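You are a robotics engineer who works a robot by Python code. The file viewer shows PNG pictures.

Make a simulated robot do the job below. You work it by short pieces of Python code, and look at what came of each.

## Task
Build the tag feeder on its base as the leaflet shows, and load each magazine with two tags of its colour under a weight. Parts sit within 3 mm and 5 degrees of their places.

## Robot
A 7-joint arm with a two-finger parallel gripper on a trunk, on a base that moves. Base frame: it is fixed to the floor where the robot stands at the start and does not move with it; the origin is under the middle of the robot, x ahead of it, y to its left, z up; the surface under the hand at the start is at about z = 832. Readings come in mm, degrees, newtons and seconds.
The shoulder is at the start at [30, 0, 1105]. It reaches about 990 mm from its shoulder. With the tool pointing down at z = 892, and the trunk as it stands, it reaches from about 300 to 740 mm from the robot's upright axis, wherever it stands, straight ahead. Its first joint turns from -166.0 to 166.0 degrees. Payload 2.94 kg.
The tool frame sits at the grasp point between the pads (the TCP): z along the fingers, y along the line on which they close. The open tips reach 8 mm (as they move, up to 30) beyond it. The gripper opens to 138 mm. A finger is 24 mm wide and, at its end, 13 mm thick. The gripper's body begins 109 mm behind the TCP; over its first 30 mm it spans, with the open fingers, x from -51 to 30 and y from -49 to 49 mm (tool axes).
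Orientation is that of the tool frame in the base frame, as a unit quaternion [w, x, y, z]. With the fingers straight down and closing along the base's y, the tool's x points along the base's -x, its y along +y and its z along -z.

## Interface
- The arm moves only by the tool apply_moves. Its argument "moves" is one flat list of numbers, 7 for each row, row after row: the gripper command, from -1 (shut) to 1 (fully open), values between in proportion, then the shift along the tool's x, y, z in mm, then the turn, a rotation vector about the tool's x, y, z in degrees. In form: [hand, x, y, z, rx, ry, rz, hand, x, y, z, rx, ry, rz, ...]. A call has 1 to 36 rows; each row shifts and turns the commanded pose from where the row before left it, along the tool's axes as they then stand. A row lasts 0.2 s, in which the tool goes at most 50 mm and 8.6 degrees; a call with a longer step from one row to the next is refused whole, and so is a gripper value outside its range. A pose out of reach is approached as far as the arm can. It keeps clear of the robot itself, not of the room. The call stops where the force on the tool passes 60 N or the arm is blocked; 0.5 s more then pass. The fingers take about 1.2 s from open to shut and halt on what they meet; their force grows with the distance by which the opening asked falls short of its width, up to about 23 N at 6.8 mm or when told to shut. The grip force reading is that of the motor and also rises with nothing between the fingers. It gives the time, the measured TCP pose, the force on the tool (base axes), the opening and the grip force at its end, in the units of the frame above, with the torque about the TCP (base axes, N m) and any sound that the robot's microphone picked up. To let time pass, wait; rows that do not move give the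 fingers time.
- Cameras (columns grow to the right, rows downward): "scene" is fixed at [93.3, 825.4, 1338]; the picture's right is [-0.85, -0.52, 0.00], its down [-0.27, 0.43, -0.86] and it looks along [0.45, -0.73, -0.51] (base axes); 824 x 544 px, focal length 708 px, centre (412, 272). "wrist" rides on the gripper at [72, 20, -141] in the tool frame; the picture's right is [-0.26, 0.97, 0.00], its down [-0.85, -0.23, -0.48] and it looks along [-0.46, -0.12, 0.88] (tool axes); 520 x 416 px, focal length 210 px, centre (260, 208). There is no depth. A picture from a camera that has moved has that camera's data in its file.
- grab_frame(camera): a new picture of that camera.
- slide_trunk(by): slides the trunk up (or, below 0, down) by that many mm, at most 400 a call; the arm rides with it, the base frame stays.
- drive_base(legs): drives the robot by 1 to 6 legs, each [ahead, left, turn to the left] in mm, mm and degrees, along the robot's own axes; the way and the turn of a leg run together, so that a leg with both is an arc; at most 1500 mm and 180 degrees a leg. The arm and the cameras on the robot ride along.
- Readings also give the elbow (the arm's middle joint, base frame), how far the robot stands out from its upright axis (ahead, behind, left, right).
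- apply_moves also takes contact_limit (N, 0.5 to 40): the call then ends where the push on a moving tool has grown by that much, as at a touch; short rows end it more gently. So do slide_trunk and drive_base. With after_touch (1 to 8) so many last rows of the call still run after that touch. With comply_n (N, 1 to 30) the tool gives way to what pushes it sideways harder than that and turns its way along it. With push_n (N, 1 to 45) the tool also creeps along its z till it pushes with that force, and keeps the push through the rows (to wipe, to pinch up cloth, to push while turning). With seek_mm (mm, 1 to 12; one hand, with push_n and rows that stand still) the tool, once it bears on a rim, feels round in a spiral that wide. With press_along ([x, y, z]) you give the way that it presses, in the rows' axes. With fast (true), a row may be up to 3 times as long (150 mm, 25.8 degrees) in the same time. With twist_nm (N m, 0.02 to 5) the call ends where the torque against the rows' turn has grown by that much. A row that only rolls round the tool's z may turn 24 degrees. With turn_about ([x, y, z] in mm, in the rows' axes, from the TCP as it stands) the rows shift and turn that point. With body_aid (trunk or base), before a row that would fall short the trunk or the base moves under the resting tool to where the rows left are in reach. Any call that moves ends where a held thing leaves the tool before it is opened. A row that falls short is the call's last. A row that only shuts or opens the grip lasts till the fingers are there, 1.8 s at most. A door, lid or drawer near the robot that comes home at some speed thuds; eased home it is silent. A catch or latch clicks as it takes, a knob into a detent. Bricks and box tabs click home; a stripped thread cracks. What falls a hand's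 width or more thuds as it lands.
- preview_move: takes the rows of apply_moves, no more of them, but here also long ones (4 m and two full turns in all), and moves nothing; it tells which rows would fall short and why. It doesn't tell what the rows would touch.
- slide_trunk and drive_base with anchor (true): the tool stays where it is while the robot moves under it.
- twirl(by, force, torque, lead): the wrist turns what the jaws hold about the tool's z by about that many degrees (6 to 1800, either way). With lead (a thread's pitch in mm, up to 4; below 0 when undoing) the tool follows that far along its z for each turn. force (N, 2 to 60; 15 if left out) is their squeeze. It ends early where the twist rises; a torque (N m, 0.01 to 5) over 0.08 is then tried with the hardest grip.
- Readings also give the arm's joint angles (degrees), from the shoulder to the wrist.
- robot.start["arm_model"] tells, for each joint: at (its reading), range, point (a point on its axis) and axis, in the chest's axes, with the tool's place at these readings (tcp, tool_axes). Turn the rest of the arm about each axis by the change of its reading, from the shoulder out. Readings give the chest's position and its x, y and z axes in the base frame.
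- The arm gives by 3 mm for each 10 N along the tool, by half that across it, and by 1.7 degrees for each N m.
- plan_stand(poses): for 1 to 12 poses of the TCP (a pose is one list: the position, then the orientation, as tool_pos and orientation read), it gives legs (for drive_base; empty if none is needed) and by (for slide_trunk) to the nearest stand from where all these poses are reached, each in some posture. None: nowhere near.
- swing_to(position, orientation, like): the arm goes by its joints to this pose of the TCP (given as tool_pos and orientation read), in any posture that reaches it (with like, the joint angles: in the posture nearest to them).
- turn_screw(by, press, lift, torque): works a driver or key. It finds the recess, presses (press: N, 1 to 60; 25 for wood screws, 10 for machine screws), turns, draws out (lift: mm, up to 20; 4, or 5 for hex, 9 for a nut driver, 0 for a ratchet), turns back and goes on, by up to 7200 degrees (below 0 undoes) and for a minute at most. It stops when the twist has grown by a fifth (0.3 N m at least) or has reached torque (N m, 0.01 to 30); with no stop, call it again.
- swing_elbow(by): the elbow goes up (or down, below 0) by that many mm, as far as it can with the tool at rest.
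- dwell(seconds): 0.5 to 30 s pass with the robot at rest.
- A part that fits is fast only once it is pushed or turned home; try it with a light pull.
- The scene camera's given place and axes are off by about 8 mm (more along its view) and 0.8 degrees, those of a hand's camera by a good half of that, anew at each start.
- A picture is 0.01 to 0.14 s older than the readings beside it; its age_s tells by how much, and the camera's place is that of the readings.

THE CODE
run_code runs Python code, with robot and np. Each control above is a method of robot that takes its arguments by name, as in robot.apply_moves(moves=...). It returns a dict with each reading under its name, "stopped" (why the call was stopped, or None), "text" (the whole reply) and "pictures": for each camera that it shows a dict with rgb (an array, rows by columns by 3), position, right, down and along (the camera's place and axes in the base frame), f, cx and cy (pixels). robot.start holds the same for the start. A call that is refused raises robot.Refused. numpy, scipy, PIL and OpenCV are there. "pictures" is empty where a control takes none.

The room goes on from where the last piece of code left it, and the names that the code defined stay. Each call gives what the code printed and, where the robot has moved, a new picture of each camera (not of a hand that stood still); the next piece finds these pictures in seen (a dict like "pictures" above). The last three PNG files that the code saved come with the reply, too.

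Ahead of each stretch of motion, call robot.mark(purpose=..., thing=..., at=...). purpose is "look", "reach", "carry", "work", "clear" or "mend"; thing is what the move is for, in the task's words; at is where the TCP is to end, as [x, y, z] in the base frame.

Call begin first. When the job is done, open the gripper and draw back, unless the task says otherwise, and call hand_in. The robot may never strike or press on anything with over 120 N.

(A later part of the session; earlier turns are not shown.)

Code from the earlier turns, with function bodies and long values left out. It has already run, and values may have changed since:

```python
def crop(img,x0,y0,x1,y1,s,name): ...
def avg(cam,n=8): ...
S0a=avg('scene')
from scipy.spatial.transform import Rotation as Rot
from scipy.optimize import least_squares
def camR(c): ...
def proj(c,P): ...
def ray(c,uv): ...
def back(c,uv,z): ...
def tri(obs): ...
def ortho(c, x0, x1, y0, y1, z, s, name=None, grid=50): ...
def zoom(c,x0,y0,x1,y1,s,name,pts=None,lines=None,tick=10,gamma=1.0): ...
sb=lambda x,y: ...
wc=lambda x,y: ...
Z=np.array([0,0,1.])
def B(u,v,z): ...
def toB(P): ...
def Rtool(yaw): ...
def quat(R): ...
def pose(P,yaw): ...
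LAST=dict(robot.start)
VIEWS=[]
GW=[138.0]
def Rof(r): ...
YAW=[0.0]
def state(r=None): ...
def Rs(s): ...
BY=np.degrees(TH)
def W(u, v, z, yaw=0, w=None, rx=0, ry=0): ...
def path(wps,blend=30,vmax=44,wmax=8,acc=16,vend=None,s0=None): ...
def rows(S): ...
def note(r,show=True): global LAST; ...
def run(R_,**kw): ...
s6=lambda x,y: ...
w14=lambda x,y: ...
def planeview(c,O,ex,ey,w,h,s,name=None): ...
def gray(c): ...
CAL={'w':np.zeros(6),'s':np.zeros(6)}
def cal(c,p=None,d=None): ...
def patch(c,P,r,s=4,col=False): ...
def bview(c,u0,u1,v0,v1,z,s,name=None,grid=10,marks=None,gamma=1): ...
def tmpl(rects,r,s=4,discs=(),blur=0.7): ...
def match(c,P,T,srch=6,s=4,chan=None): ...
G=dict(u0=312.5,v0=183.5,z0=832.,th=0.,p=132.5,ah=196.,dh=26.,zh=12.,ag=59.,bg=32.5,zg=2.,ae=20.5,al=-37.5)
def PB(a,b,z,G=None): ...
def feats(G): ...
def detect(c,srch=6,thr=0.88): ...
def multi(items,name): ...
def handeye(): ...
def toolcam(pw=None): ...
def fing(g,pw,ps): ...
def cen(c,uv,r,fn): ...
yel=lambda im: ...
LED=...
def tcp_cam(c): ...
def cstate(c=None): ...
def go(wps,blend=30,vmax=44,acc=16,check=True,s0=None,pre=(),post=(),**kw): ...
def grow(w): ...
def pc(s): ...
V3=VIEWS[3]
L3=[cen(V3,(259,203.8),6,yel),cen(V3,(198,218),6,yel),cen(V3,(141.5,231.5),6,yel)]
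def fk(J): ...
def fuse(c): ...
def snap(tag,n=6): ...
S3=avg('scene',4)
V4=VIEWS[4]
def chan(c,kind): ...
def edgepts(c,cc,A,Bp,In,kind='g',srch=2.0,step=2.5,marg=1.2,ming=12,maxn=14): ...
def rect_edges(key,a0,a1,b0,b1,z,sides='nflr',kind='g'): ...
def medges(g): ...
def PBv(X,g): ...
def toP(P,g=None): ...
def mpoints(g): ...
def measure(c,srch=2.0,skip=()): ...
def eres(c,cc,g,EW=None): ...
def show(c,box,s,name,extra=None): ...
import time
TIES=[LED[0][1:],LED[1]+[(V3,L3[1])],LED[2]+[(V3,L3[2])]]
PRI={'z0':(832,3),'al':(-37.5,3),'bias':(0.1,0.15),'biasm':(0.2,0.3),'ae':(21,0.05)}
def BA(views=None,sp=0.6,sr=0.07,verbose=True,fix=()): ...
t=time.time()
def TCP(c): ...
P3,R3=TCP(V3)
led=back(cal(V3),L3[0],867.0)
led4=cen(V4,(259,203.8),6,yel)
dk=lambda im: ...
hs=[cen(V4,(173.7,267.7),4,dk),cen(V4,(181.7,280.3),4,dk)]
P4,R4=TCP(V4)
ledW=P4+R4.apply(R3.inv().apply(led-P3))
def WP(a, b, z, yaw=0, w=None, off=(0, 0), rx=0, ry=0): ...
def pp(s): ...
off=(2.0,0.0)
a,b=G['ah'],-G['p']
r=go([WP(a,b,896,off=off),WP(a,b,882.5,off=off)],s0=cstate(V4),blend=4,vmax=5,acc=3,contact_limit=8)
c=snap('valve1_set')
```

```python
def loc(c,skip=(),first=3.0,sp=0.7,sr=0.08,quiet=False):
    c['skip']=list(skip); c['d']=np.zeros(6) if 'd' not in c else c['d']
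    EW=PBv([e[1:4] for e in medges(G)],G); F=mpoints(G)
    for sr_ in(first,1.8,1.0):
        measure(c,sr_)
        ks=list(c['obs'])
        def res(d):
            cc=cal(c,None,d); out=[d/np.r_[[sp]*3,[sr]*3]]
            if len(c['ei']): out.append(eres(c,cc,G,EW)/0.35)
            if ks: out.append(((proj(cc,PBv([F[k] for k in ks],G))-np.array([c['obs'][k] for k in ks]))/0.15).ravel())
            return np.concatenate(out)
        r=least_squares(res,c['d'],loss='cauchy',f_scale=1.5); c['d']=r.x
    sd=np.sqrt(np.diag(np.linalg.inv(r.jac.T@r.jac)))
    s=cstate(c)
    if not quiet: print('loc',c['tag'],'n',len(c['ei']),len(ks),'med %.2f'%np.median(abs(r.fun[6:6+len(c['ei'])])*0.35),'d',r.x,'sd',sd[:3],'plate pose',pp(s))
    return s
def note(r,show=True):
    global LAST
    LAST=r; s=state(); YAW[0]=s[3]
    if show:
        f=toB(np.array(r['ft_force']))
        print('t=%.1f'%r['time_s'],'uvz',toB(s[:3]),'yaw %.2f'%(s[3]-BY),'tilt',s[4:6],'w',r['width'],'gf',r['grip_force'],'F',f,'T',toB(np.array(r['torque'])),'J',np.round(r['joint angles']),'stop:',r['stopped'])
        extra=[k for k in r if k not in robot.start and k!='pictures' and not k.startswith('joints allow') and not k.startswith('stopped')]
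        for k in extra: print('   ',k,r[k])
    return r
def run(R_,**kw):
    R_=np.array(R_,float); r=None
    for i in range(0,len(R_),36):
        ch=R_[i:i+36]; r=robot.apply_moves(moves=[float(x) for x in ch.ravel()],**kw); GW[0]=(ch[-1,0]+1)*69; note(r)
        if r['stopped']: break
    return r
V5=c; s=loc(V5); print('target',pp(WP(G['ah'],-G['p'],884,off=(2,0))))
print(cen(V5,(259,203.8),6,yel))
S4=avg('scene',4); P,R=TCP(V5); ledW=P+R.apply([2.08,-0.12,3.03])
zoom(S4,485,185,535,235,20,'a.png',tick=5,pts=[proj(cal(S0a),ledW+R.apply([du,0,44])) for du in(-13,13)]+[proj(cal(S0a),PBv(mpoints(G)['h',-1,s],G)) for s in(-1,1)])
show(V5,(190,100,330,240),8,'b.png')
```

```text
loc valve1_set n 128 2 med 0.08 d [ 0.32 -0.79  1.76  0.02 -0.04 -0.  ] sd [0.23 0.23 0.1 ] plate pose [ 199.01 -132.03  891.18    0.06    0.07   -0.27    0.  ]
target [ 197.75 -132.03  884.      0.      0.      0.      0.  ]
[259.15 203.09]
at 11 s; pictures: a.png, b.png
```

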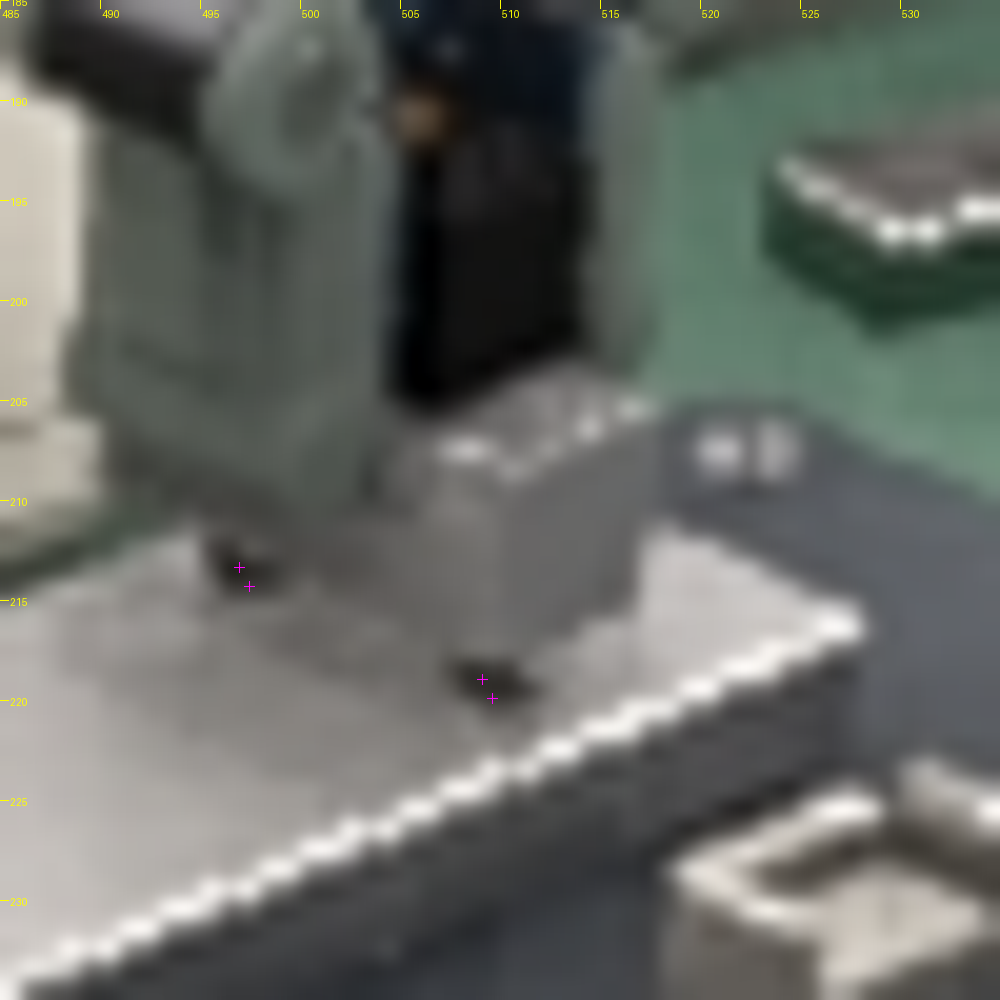

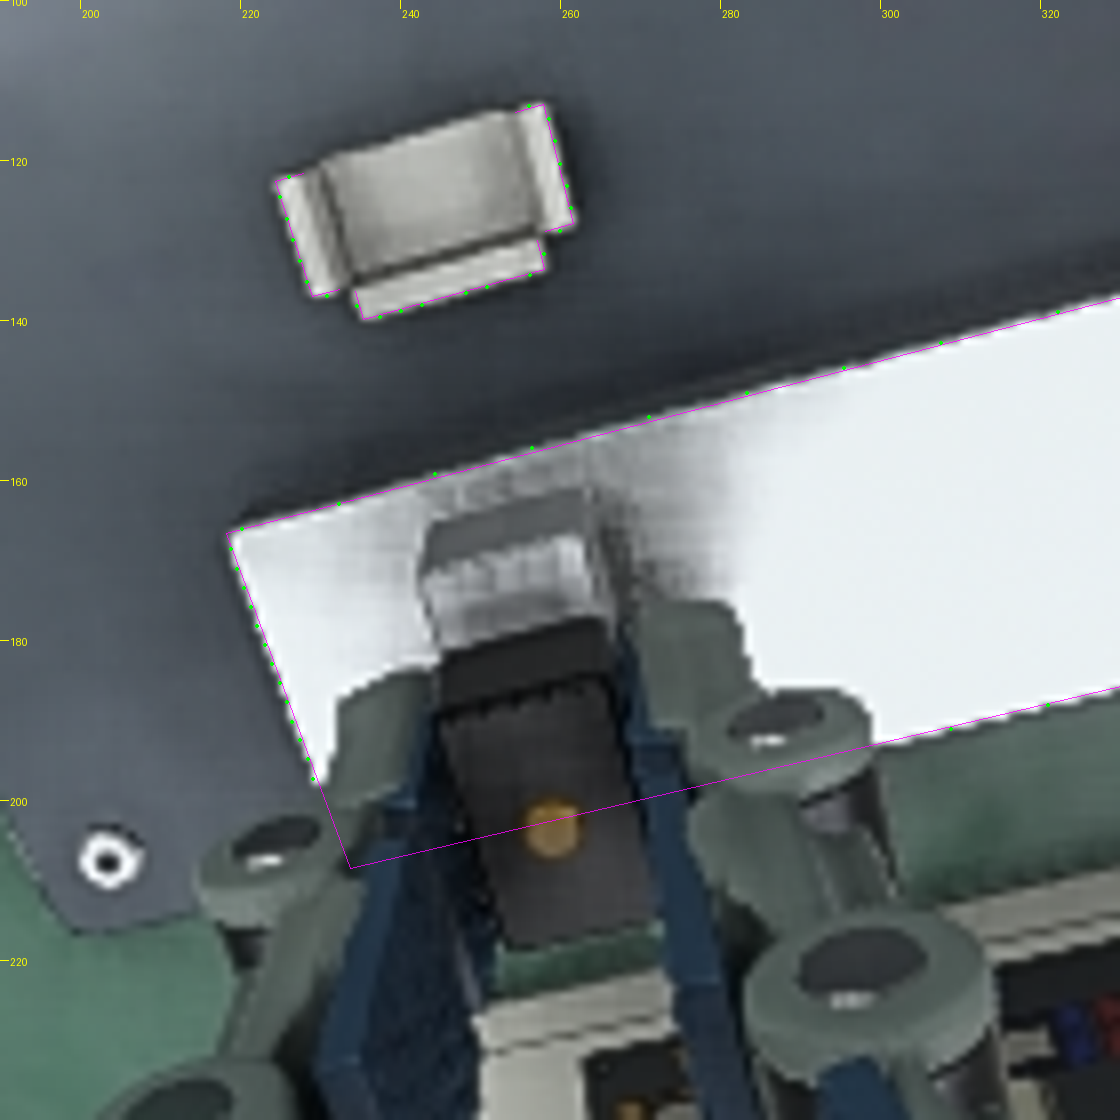

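```python
s=cstate(V5)
r=go([WP(a,b,891.2,off=off),WP(a,b,882.5,off=off)],s0=s,blend=0.5,vmax=2.5,acc=2,contact_limit=10)
c=snap('valve1_set2'); s=loc(c); print(cen(c,(259,203.8),6,yel))
```

```text
t=12.7 uvz [508.7   53.18 887.3 ] yaw 0.39 tilt [-0.23  0.03] w 17.9 gf 22.6 F [0.7  0.43 0.9 ] T [-0.01 -0.07 -0.02] J [ -3.  33. -19. 105.  15.  44.  -7.] stop: stopped in row 6: the force on the tool changed by as much as was asked; the commanded pose now lies on the row's line, as far along as the tool got
loc valve1_set2 n 136 2 med 0.08 d [-0.4  -0.36  0.42  0.02 -0.02 -0.06] sd [0.21 0.21 0.09] plate pose [ 197.35 -132.12  887.8     0.08   -0.27    0.07    0.  ]
[259.13 203.11]
at 13 s; pictures: scene, wrist
```

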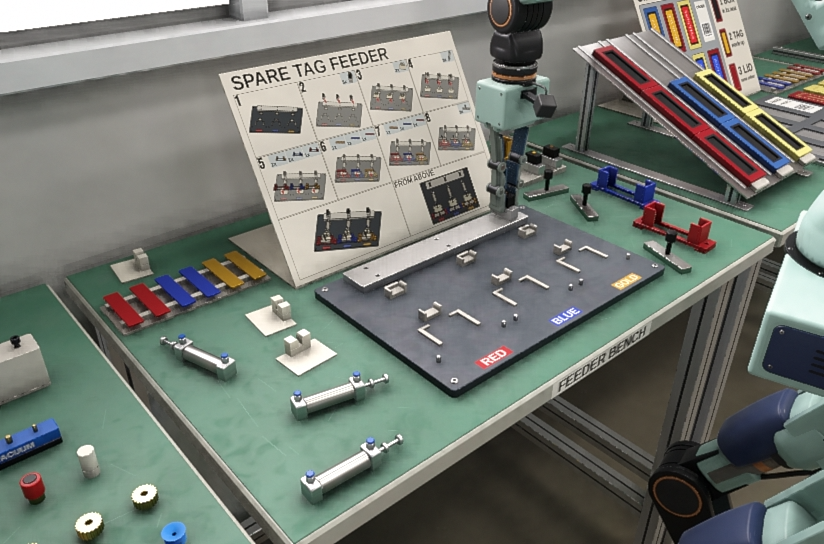

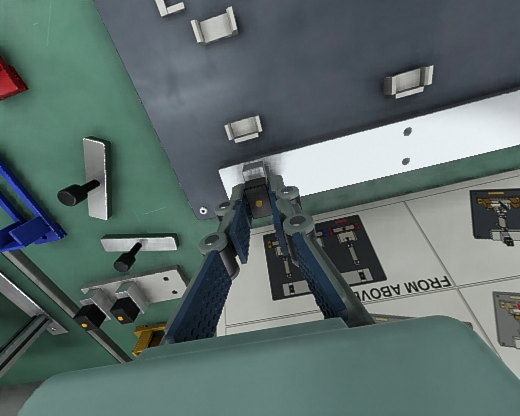

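```python
V6=c; S5=avg('scene',4); P,R=TCP(V6); ledW=P+R.apply([2.08,-0.12,3.03])
def boxlines(Pc,R,hx,hy,z0,z1):
    C=[[Pc+R.apply([sx*hx,sy*hy,z]) for sx,sy in((1,1),(1,-1),(-1,-1),(-1,1),(1,1))] for z in(z0,z1)]
    return C+[[C[0][i],C[1][i]] for i in range(4)]
multi([(S4,487,192,525,232,20,dict(tick=5)),(S5,487,192,525,232,20,dict(tick=5))],'a.png')
zoom(S5,485,185,535,235,20,'b.png',tick=5,lines=[proj(cal(S0a),np.array(l)) for l in boxlines(ledW,R,21,9,20,38)])
```

```text
at 13 s; pictures: a.png, b.png
```

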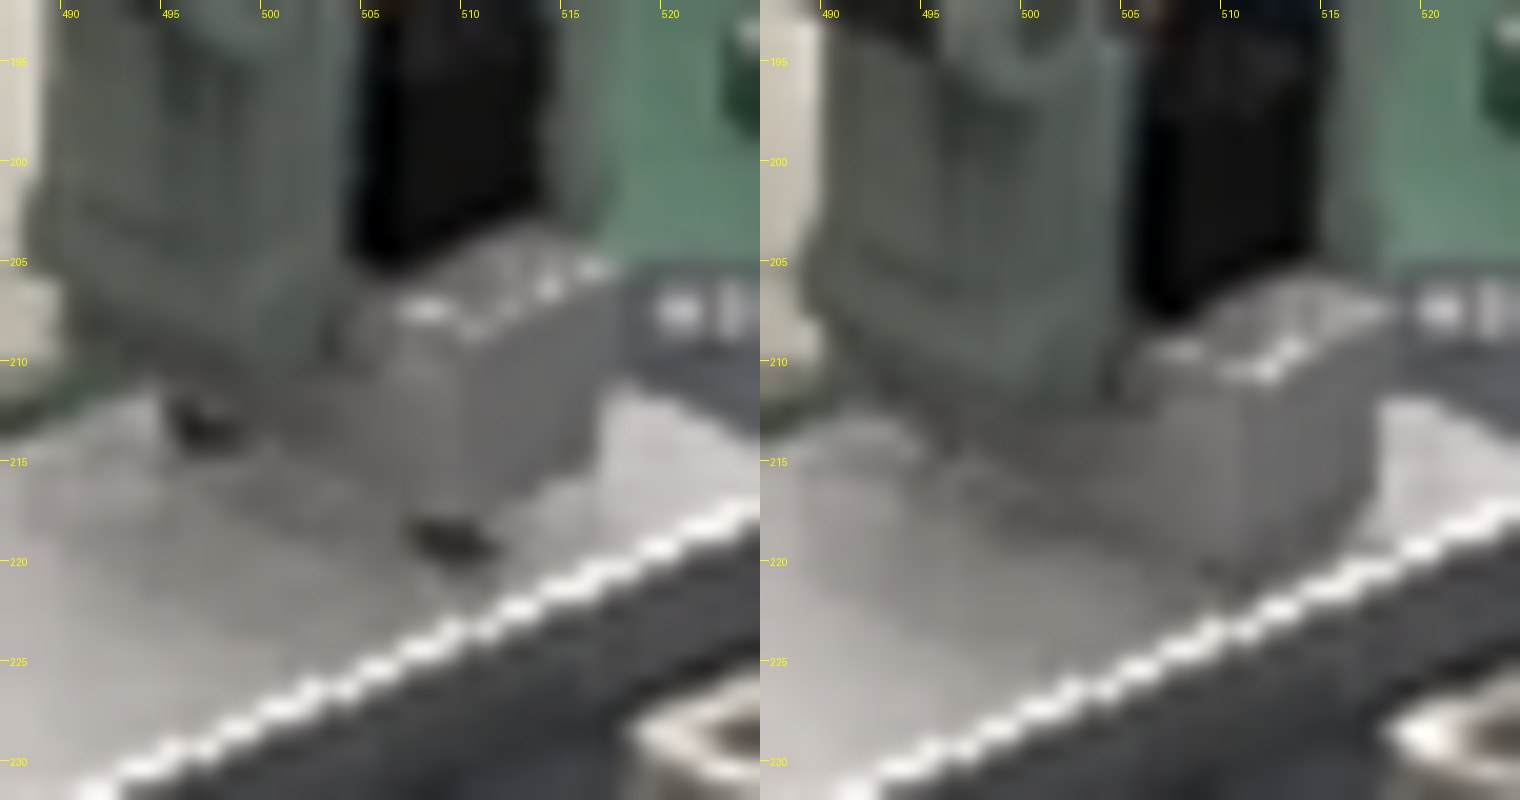

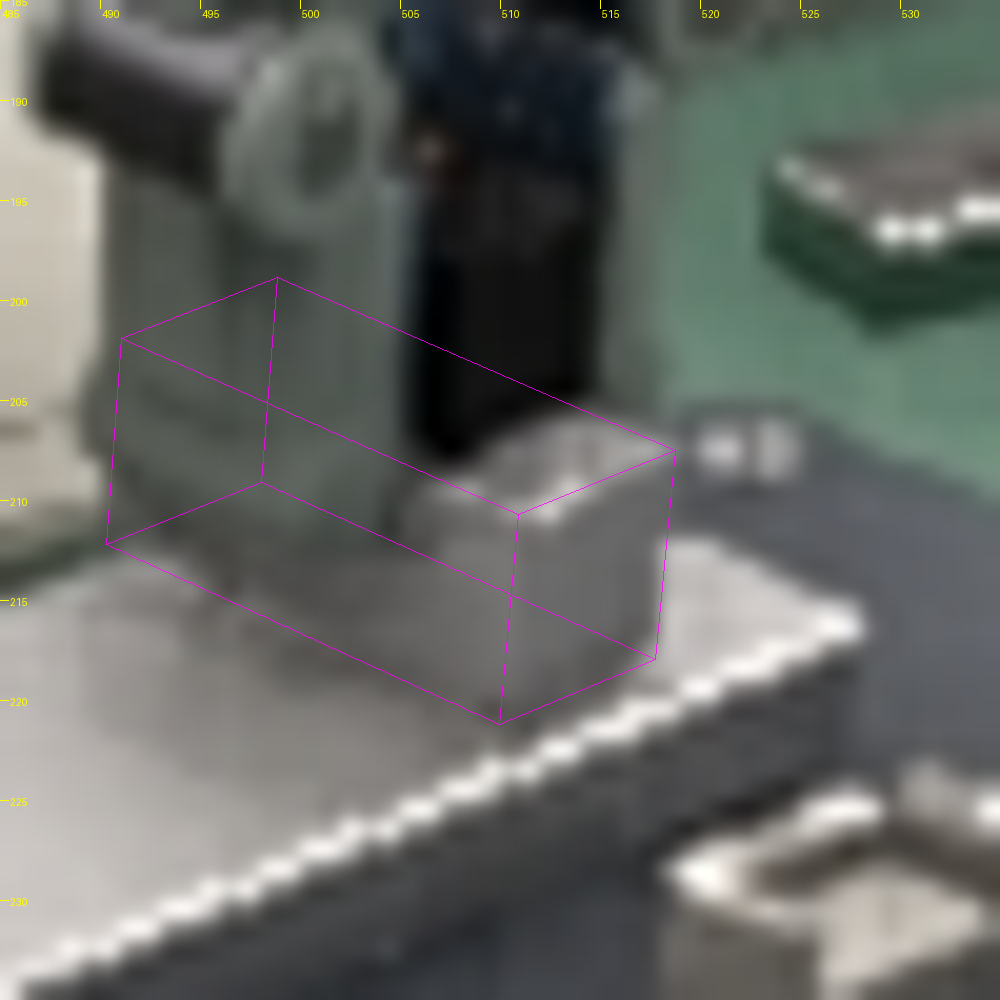

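```python
robot.mark(purpose='work',thing='valve',at=[float(x) for x in WP(a,b,884,off=off)[:3]])
r=run([grow(0)]*4,push_n=20); print(r['text'])
c=snap('valve1_push'); s=loc(c); print(cen(c,(259,203.8),6,yel))
S6=avg('scene',4); multi([(S5,487,192,525,232,20,dict(tick=5)),(S6,487,192,525,232,20,dict(tick=5))],'a.png')
```

```text
t=13.7 uvz [507.96  52.53 883.4 ] yaw 0.28 tilt [-0.37 -0.18] w 17.9 gf 22.5 F [-0.86  1.09 15.8 ] T [-0.01 -0.   -0.01] J [ -3.  34. -19. 105.  16.  44.  -8.] stop: None
    mean force [-0.29, 0.69, 10.64]
    heard snap
time_s: 13.7
tool_pos: [500.6, -100.9, 883.4]
orientation: [0.002, 0.148, 0.989, 0.003]
ft_force: [-0.5, 1.3, 15.8]
mean force: [-0.29, 0.69, 10.64]
torque: [-0.01, 0.0, -0.01]
width: 17.9
grip_force: 22.5
joint angles: [-2.6, 33.7, -18.8, 105.4, 15.6, 43.5, -7.7]
elbow: [255.8, -2.2, 1383.1]
joints allow a turn about the tool's z of: [210.0, -220.0]
trunk travel left (down, up): [-325.0, 129.0]
robot x, y, heading: [-2.3, 4.1, -0.1]
stands out: [554.0, 283.0, 283.0, 283.0]
chest position: [-0.8, 1.6, 1103.9]
chest axes: [[1.0, 0.0, 0.0014], [0.0, 1.0, -0.0004], [-0.0014, 0.0004, 1.0]]
heard: snap
loc valve1_push n 130 2 med 0.08 d [ 0.05 -0.    0.31 -0.01 -0.03  0.01] sd [0.21 0.2  0.09] plate pose [ 197.21 -132.14  884.15    0.08   -0.32   -0.15    0.  ]
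[259.06 203.18]
at 14 s; pictures: scene, wrist, a.png
```

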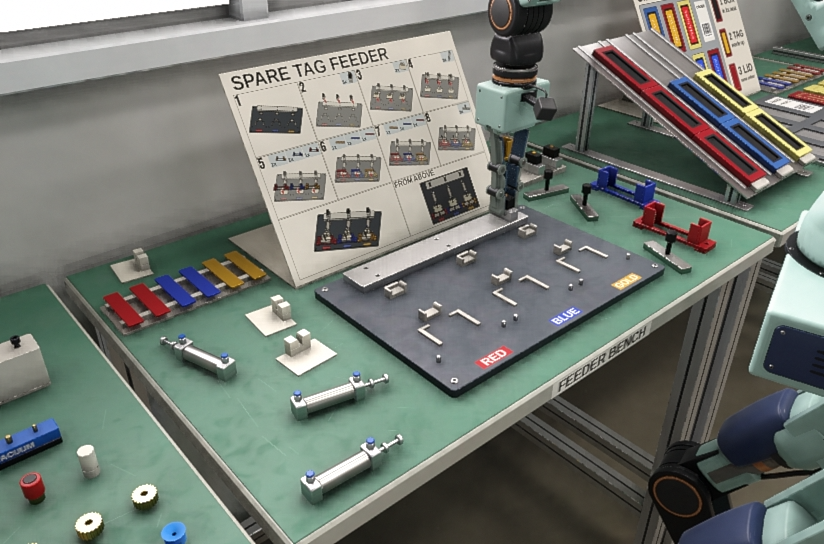

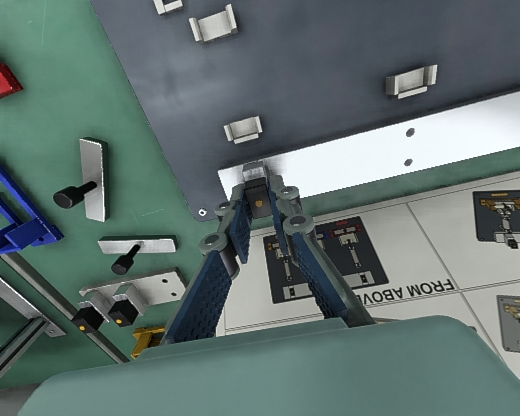

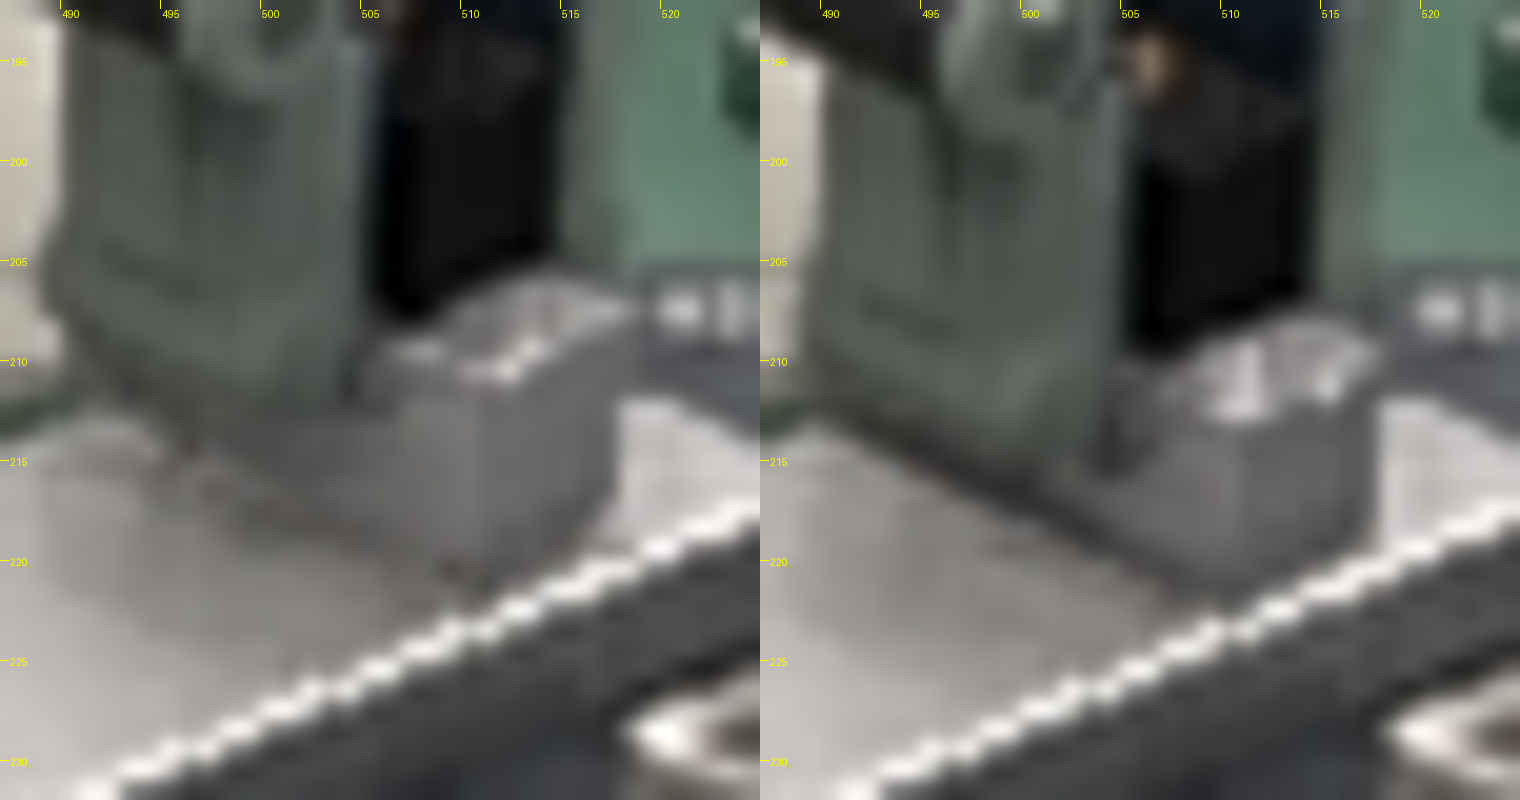

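```python
def up(d,w=None): return [(GW[0] if w is None else w)/69-1,0,0,-d,0,0,0]
def pull(target=4.0):
    f=LAST['ft_force'][2]; d=(f+target)*0.3
    return run([up(d/2),up(d/2)])
r=run([up(3)])
r=pull(4)
c=snap('valve1_pull'); s=loc(c)
```

```text
t=14.2 uvz [508.05  52.56 883.4 ] yaw 0.28 tilt [-0.36 -0.06] w 17.9 gf 22.8 F [ 0.67  1.88 12.1 ] T [-0.02  0.03 -0.03] J [ -3.  34. -19. 105.  16.  44.  -8.] stop: None
t=14.9 uvz [508.05  52.56 883.4 ] yaw 0.28 tilt [-0.36 -0.06] w 17.9 gf 22.7 F [ 2.1   0.65 -0.4 ] T [-0.   -0.16  0.  ] J [ -3.  33. -19. 106.  16.  43.  -8.] stop: None
loc valve1_pull n 129 2 med 0.08 d [-0.04 -0.06  0.25 -0.   -0.05  0.  ] sd [0.22 0.2  0.09] plate pose [ 197.24 -132.13  884.1     0.08   -0.32   -0.11    0.  ]
at 15 s; pictures: scene, wrist
```

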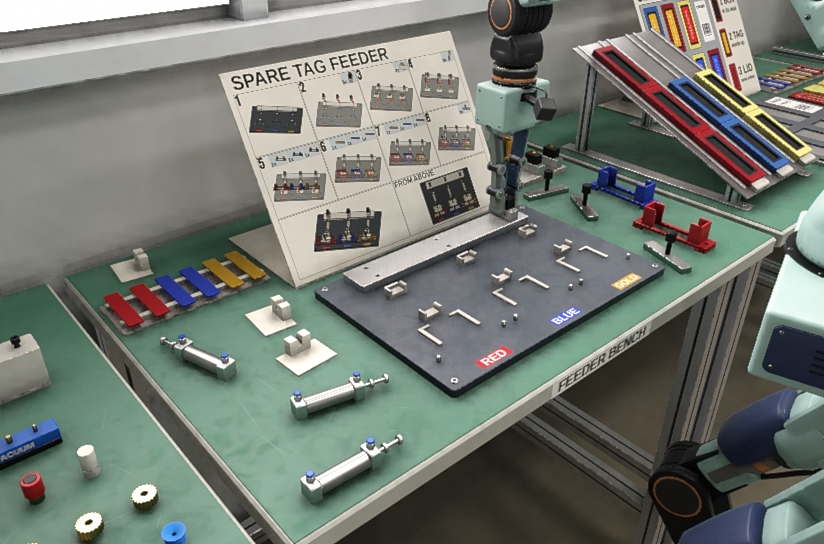

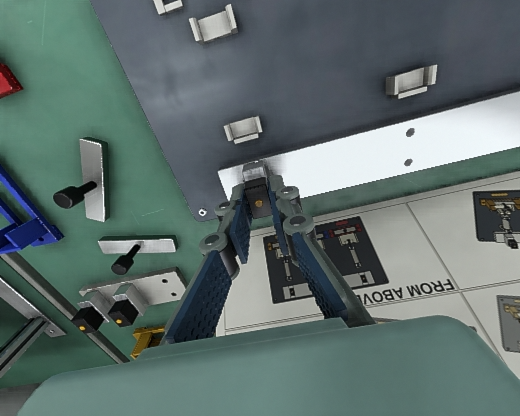

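```python
r=run([up(2.0)])
held=r['ft_force'][2]<-2.5; print('held',held)
if held:
    robot.mark(purpose='clear',thing='valve',at=[float(x) for x in B(508,52,925)])
    run([grow(32)])
    s=state(); s[2]+=2; p=pc(s)
    robot.mark(purpose='reach',thing='valve',at=[float(x) for x in B(621.9,-149.6,870.5)])
    go([W(p[0],p[1],932,0,32),W(545,-60,932,0,32),W(621.2,-149.6,925,0,32),W(621.2,-149.6,870.5,0.17,32)],s0=s,blend=[18,40,22],post=[grow(0)])
    c=snap('valve2_grip'); zoom(c,150,130,330,270,8,'a.png')
```

```text
t=15.3 uvz [508.05  52.56 883.4 ] yaw 0.28 tilt [-0.36 -0.06] w 17.9 gf 22.9 F [ 2.91  1.75 -4.9 ] T [ 0.04 -0.14 -0.02] J [ -3.  33. -19. 106.  15.  43.  -8.] stop: None
held True
t=16.3 uvz [507.86  52.5  883.6 ] yaw 0.28 tilt [-0.36 -0.06] w 32.6 gf 0.0 F [-0.22  0.04  0.3 ] T [ 0.01 -0.02 -0.05] J [ -3.  33. -19. 106.  15.  43.  -8.] stop: None
    mean force [0.33, -0.03, -0.83]
t=19.5 uvz [ 619.53 -149.64  871.3 ] yaw 0.28 tilt [0.42 0.52] w 17.9 gf 22.4 F [-0.58  0.87  0.1 ] T [-0.03  0.02 -0.01] J [ 22.  52. -18.  72.  16.  59. -25.] stop: None
at 20 s; pictures: scene, wrist, a.png
```

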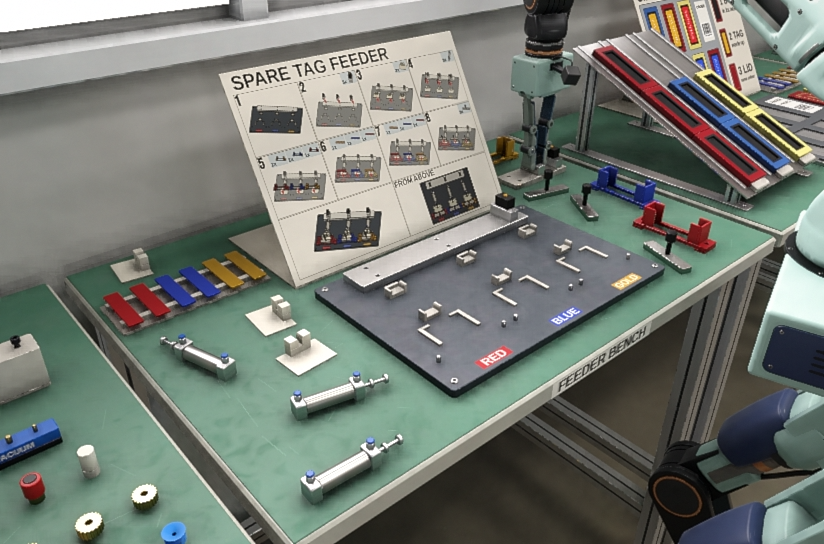

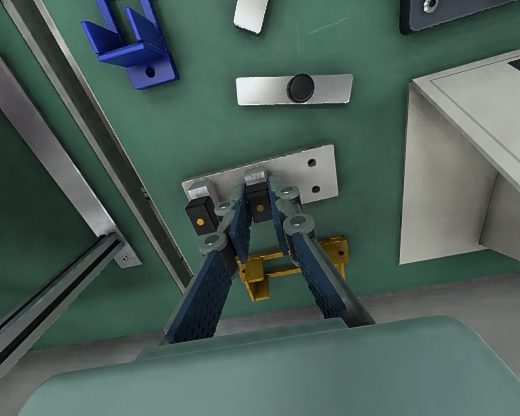

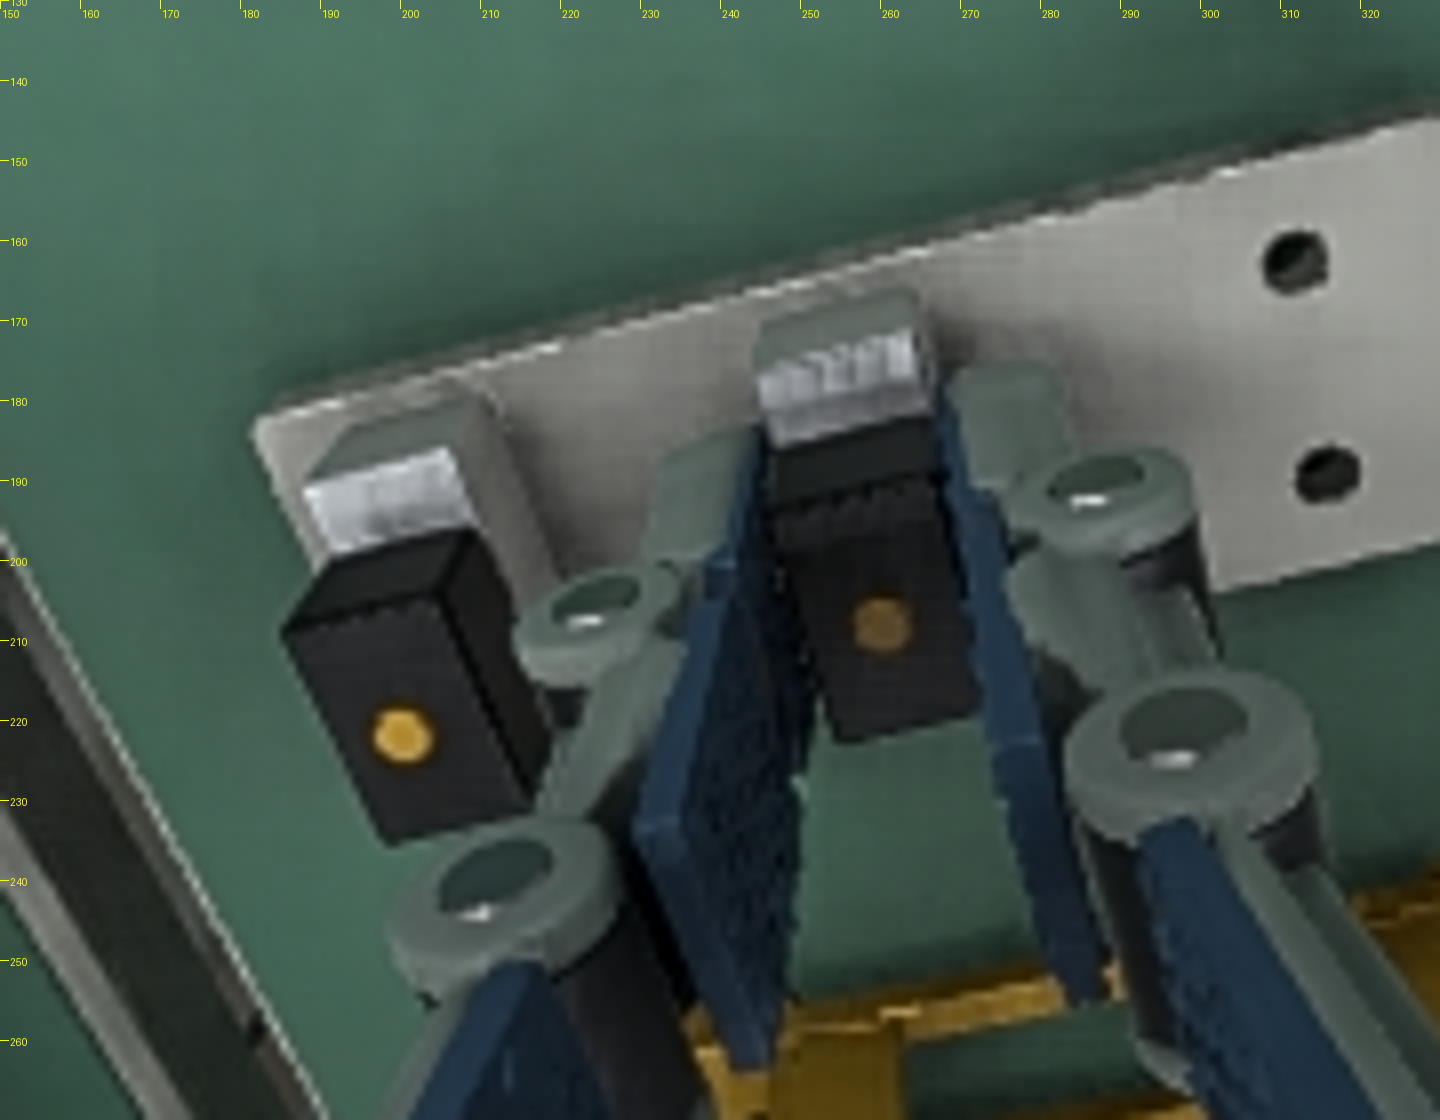

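```python
def valve_off(c,guess,known):
    # known: list of (uv, world point) to fix this view's pose
    def res(d):
        cc=cal(c,None,d); return np.concatenate([d/np.r_[[.7]*3,[.08]*3]]+[(proj(cc,P)-uv)/0.25 for uv,P in known])
    c['d']=least_squares(res,np.zeros(6)).x
    P,R=TCP(c); led=back(cal(c),cen(c,guess,6,yel),866.8); tip=led-Z*44
    print('d',c['d'],'led',toB(led),'tcp',pc(cstate(c)))
    return R.inv().apply(tip-P)
dk2=lambda im:np.clip(130-im.mean(2),0,None)
known=[(cen(c,(200.3,222),6,yel),B(622.1,-199.6,866.8)),(cen(c,(312,162.7),6,dk2),B(608.8,-99.6,829)),(cen(c,(316,189.2),6,dk2),B(634.8,-99.5,829))]
vo=valve_off(c,(260.4,208),known); print(vo)
robot.mark(purpose='carry',thing='valve',at=[float(x) for x in WP(G['ah'],0,885)[:3]])
s=cstate(c); p=pc(s); off=(vo[0],0); zr=843.05+vo[2]   # TCP height at which the pins reach the rims
print(zr)
go([W(p[0],p[1],938,0,0),W(525,-45,945,0,0),WP(G['ah'],0,935,off=off),WP(G['ah'],0,zr+4,off=off)],s0=s,blend=[25,45,22])
c=snap('valve2_hover'); s=loc(c,skip=[('h',0),('h',-1)]); print('target',pp(WP(G['ah'],0,zr,off=off)),cen(c,(260.4,208),6,yel))
show(c,(40,0,520,260),3,'a.png')
```

```text
d [ 0.27  0.15  0.06  0.   -0.01  0.01] led [ 621.79 -149.51  866.8 ] tcp [ 619.48 -149.12  870.9     0.23    0.36    0.5     0.  ]
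[-2.73 -0.09 48.08]
891.1267279847464
t=22.8 uvz [507.29 186.18 894.9 ] yaw 0.28 tilt [-0.26 -0.19] w 17.9 gf 23.0 F [ 0.32  0.31 -1.  ] T [-0.03 -0.02  0.02] J [-16.  35. -17.  99.  14.  47.  10.] stop: None
loc valve2_hover n 233 2 med 0.08 d [-0.38  0.24  0.87 -0.01  0.02 -0.01] sd [0.16 0.13 0.04] plate pose [196.06   0.84 896.17   0.03  -0.2   -0.2    0.  ]
target [193.02   0.   891.13   0.     0.     0.     0.  ] [260.6  208.32]
at 23 s; pictures: scene, wrist, a.png
```

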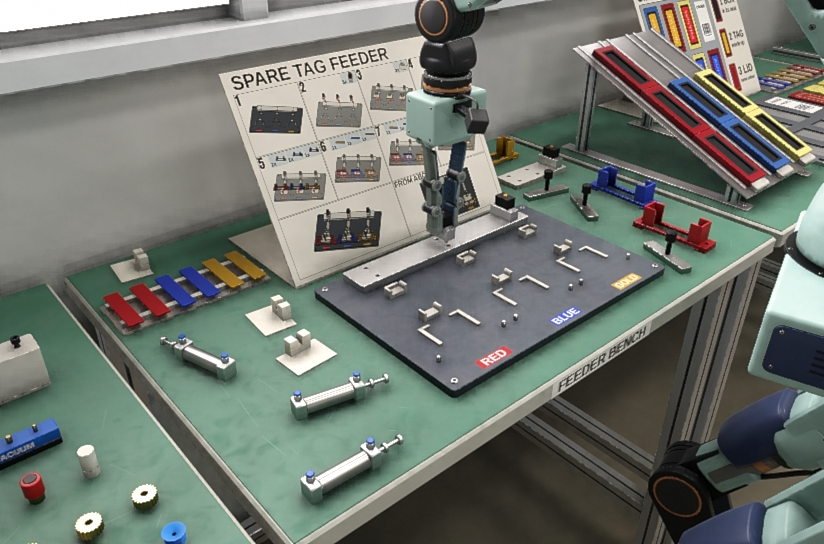

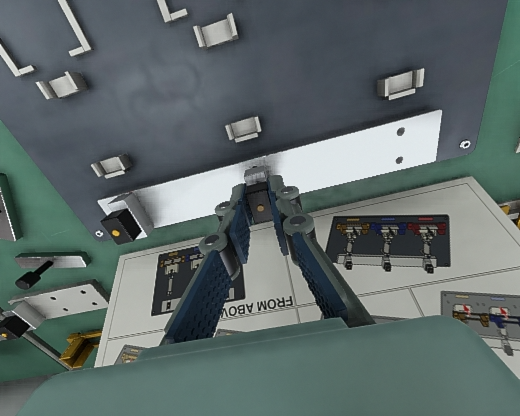

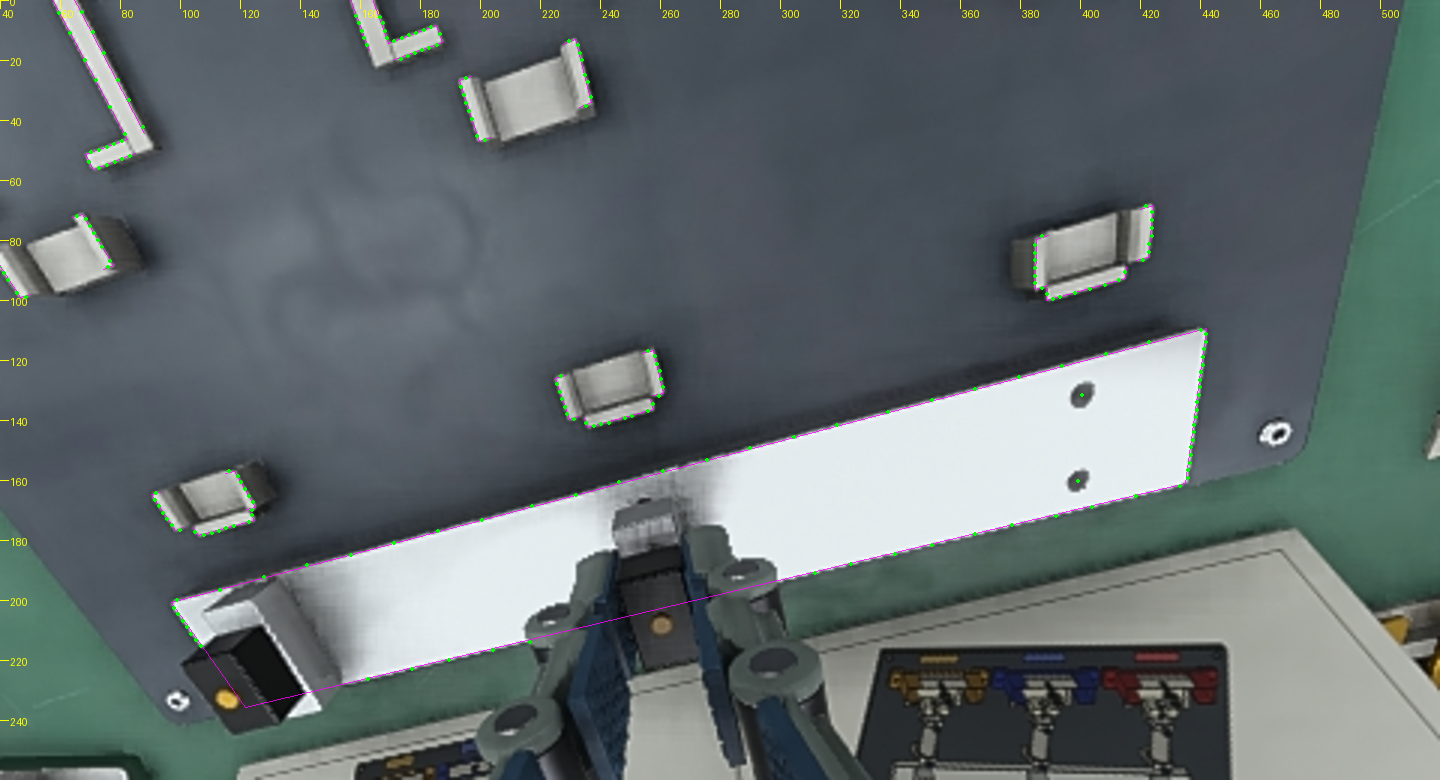

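```python
def shift_to(s,partoff,a,b,zs,yaw=None):
    # waypoints that keep the tool's tilt and put the held part's point over plate point (a,b)
    t=s.copy()
    if yaw is not None: t[3]=yaw+BY+G['th']
    tip=t[:3]+Rs(t).apply(partoff); d=PBv([a,b,0],G)-tip; d[2]=0; t[:3]+=d; out=[]
    for z in zs: q=t.copy(); q[2]=z; out.append(q)
    print('shift',toB(d)[:2]); return out
vo[1]=0
r=go(shift_to(s,vo,G['ah'],0,[zr+2.5,zr-7]),s0=s,blend=1,vmax=3.5,acc=3,contact_limit=9)
c=snap('valve2_set'); s=loc(c,skip=[('h',0),('h',-1)]); print('pins',toP(s[:3]+Rs(s).apply(vo)),cen(c,(260.4,208),6,yel))
```

```text
shift [-3.21 -1.02]
t=24.5 uvz [501.31 184.52 888.7 ] yaw 0.28 tilt [-0.28 -0.31] w 17.9 gf 22.8 F [ 0.11  0.66 -0.3 ] T [ 0.03 -0.02 -0.03] J [-16.  35. -17. 100.  14.  46.   9.] stop: stopped in row 5: the force on the tool changed by as much as was asked; the commanded pose now lies on the row's line, as far along as the tool got
loc valve2_set n 233 2 med 0.06 d [ 0.46 -0.57 -0.33 -0.06  0.03  0.03] sd [0.16 0.13 0.04] plate pose [192.17  -0.21 889.05   0.07  -0.21  -0.31   0.  ]
pins [195.16  -0.03   9.12] [260.59 208.2 ]
at 24 s; pictures: scene, wrist
```

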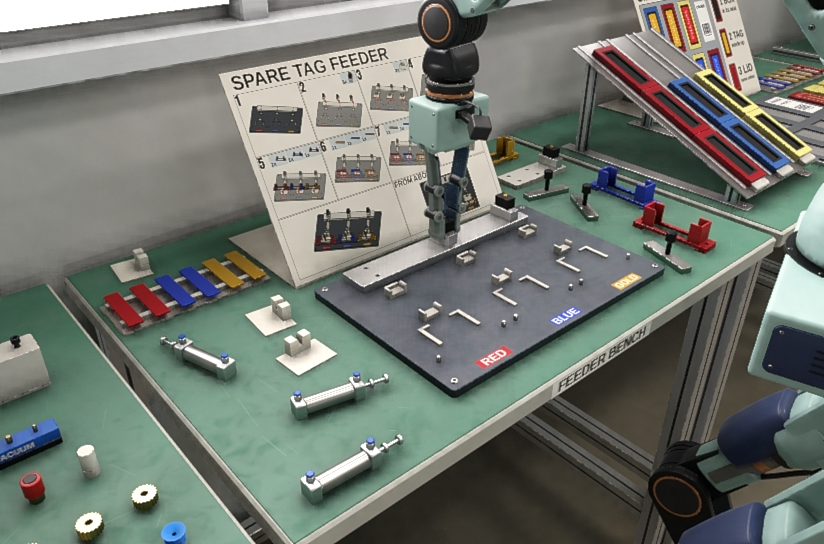

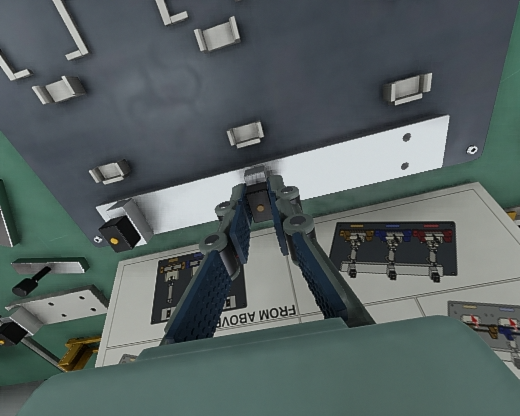

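```python
robot.mark(purpose='work',thing='valve',at=[float(x) for x in WP(G['ah'],0,885)[:3]])
r=run([grow(0)]*4,push_n=20); print(r.get('heard'))
r=run([up(4.9),up(4.9)])
c=snap('valve2_pull'); s=loc(c,skip=[('h',0),('h',-1)]); print('pins',toP(s[:3]+Rs(s).apply(vo)),cen(c,(260.4,208),6,yel))
```

```text
t=25.6 uvz [502.6 184.4 884.5] yaw 0.28 tilt [-0.5  -0.27] w 17.9 gf 22.8 F [-0.13  1.43 16.4 ] T [-0.01  0.09 -0.02] J [-16.  36. -17. 100.  14.  45.   9.] stop: None
    mean force [0.47, 1.37, 11.74]
    heard snap
snap
t=26.1 uvz [502.7  184.43 884.4 ] yaw 0.16 tilt [-0.15 -0.21] w 17.9 gf 22.9 F [ 3.47  2.97 -2.7 ] T [ 0.12 -0.1  -0.04] J [-16.  36. -17. 101.  14.  45.   9.] stop: None
loc valve2_pull n 226 2 med 0.07 d [ 0.06  0.06  0.33  0.04 -0.05  0.02] sd [0.16 0.12 0.04] plate pose [192.45  -0.1  884.74   0.07  -0.27  -0.36   0.  ]
pins [195.49   0.14   4.82] [261.08 208.49]
at 26 s; pictures: scene, wrist
```

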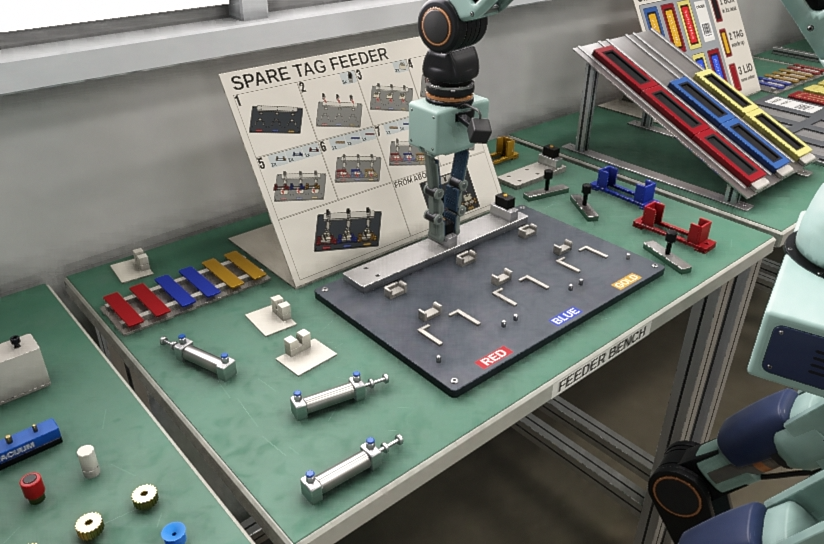

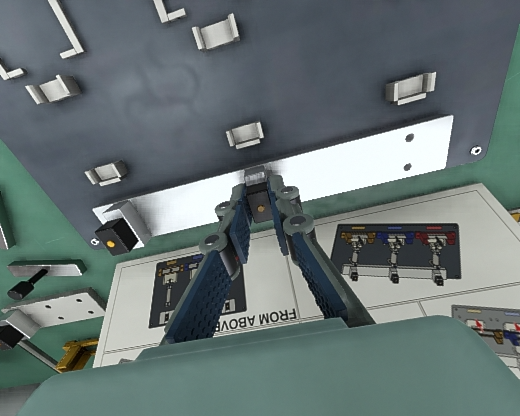

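```python
import re
CMD=s.copy(); CMD[:3]+=B(-0.5,-0.4,1.5); CMD[4:6]=0
def integ(s,R_):
    P=s[:3].copy(); R=Rs(s); yaw=s[3]
    for r in R_:
        P=P+R.apply(r[1:4]); R=R*Rot.from_rotvec(r[4:7],degrees=True); yaw-=r[6]
    m=R.as_matrix(); y=np.degrees(np.arctan2(-m[1,0],-m[0,0])); y+=360*np.round((yaw-y)/360)
    e=(Rtool(y).inv()*R).as_rotvec(degrees=True); return np.array([*P,y,e[0],e[1],(R_[-1][0]+1)*69])
def run(R_,**kw):
    global CMD
    R_=np.array(R_,float); r=None
    for i in range(0,len(R_),36):
        ch=R_[i:i+36]; r=robot.apply_moves(moves=[float(x) for x in ch.ravel()],**kw); GW[0]=(ch[-1,0]+1)*69
        m=re.search(r'row (\d+)',r['stopped'] or '')
        if m: n=int(m.group(1)); CMD=integ(CMD,ch[:n]); GW[0]=CMD[6]
        else: CMD=integ(CMD,ch)
        YAW[0]=CMD[3]; note(r)
        if r['stopped']: CMD[2]=r['tool_pos'][2]+0.3
        if 'push_n' in kw: CMD[2]=r['tool_pos'][2]+0.3-kw['push_n']/2.6
        if r['stopped']: break
    print('   cmd',pc(CMD)[:6],'meas-cmd',(pc(state())-pc(CMD))[:6])
    return r
def goc(wps,**kw): return go(wps,s0=CMD.copy(),**kw)
robot.mark(purpose='clear',thing='valve',at=[float(x) for x in B(503,184,932)])
run([grow(32)])
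p=pc(CMD)
robot.mark(purpose='reach',thing='valve',at=[float(x) for x in B(622.1,-199.6,870.5)])
goc([W(p[0],p[1],932,0,32),W(530,-60,932,0,32),W(622.5,-199.6,925,0.17,32),W(622.5,-199.6,870.5,0.17,32)],blend=[18,60,22],post=[grow(0)])
c=snap('valve3_grip'); zoom(c,190,110,400,260,7,'a.png')
```

```text
t=27.1 uvz [502.53 184.28 884.4 ] yaw 0.16 tilt [-0.15 -0.21] w 32.3 gf 0.1 F [ 0.24 -0.45  0.  ] T [ 0.02 -0.   -0.02] J [-16.  36. -17. 101.  14.  45.   9.] stop: None
    mean force [-0.03, 0.58, 0.1]
   cmd [502.31 184.49 886.24   0.24   0.     0.  ] meas-cmd [ 0.22 -0.21 -1.84 -0.08 -0.15 -0.21]
t=31.2 uvz [ 620.95 -198.94  870.4 ] yaw -0.31 tilt [0. 0.] w 18.1 gf 22.8 F [-0.73 -0.33  0.4 ] T [-0.02 -0.05 -0.03] J [ 26.  55. -19.  68.  18.  61. -29.] stop: None
   cmd [ 622.5  -199.6   870.5     0.17    0.      0.  ] meas-cmd [-1.55  0.66 -0.1  -0.48  0.    0.  ]
at 31 s; pictures: scene, wrist, a.png
```

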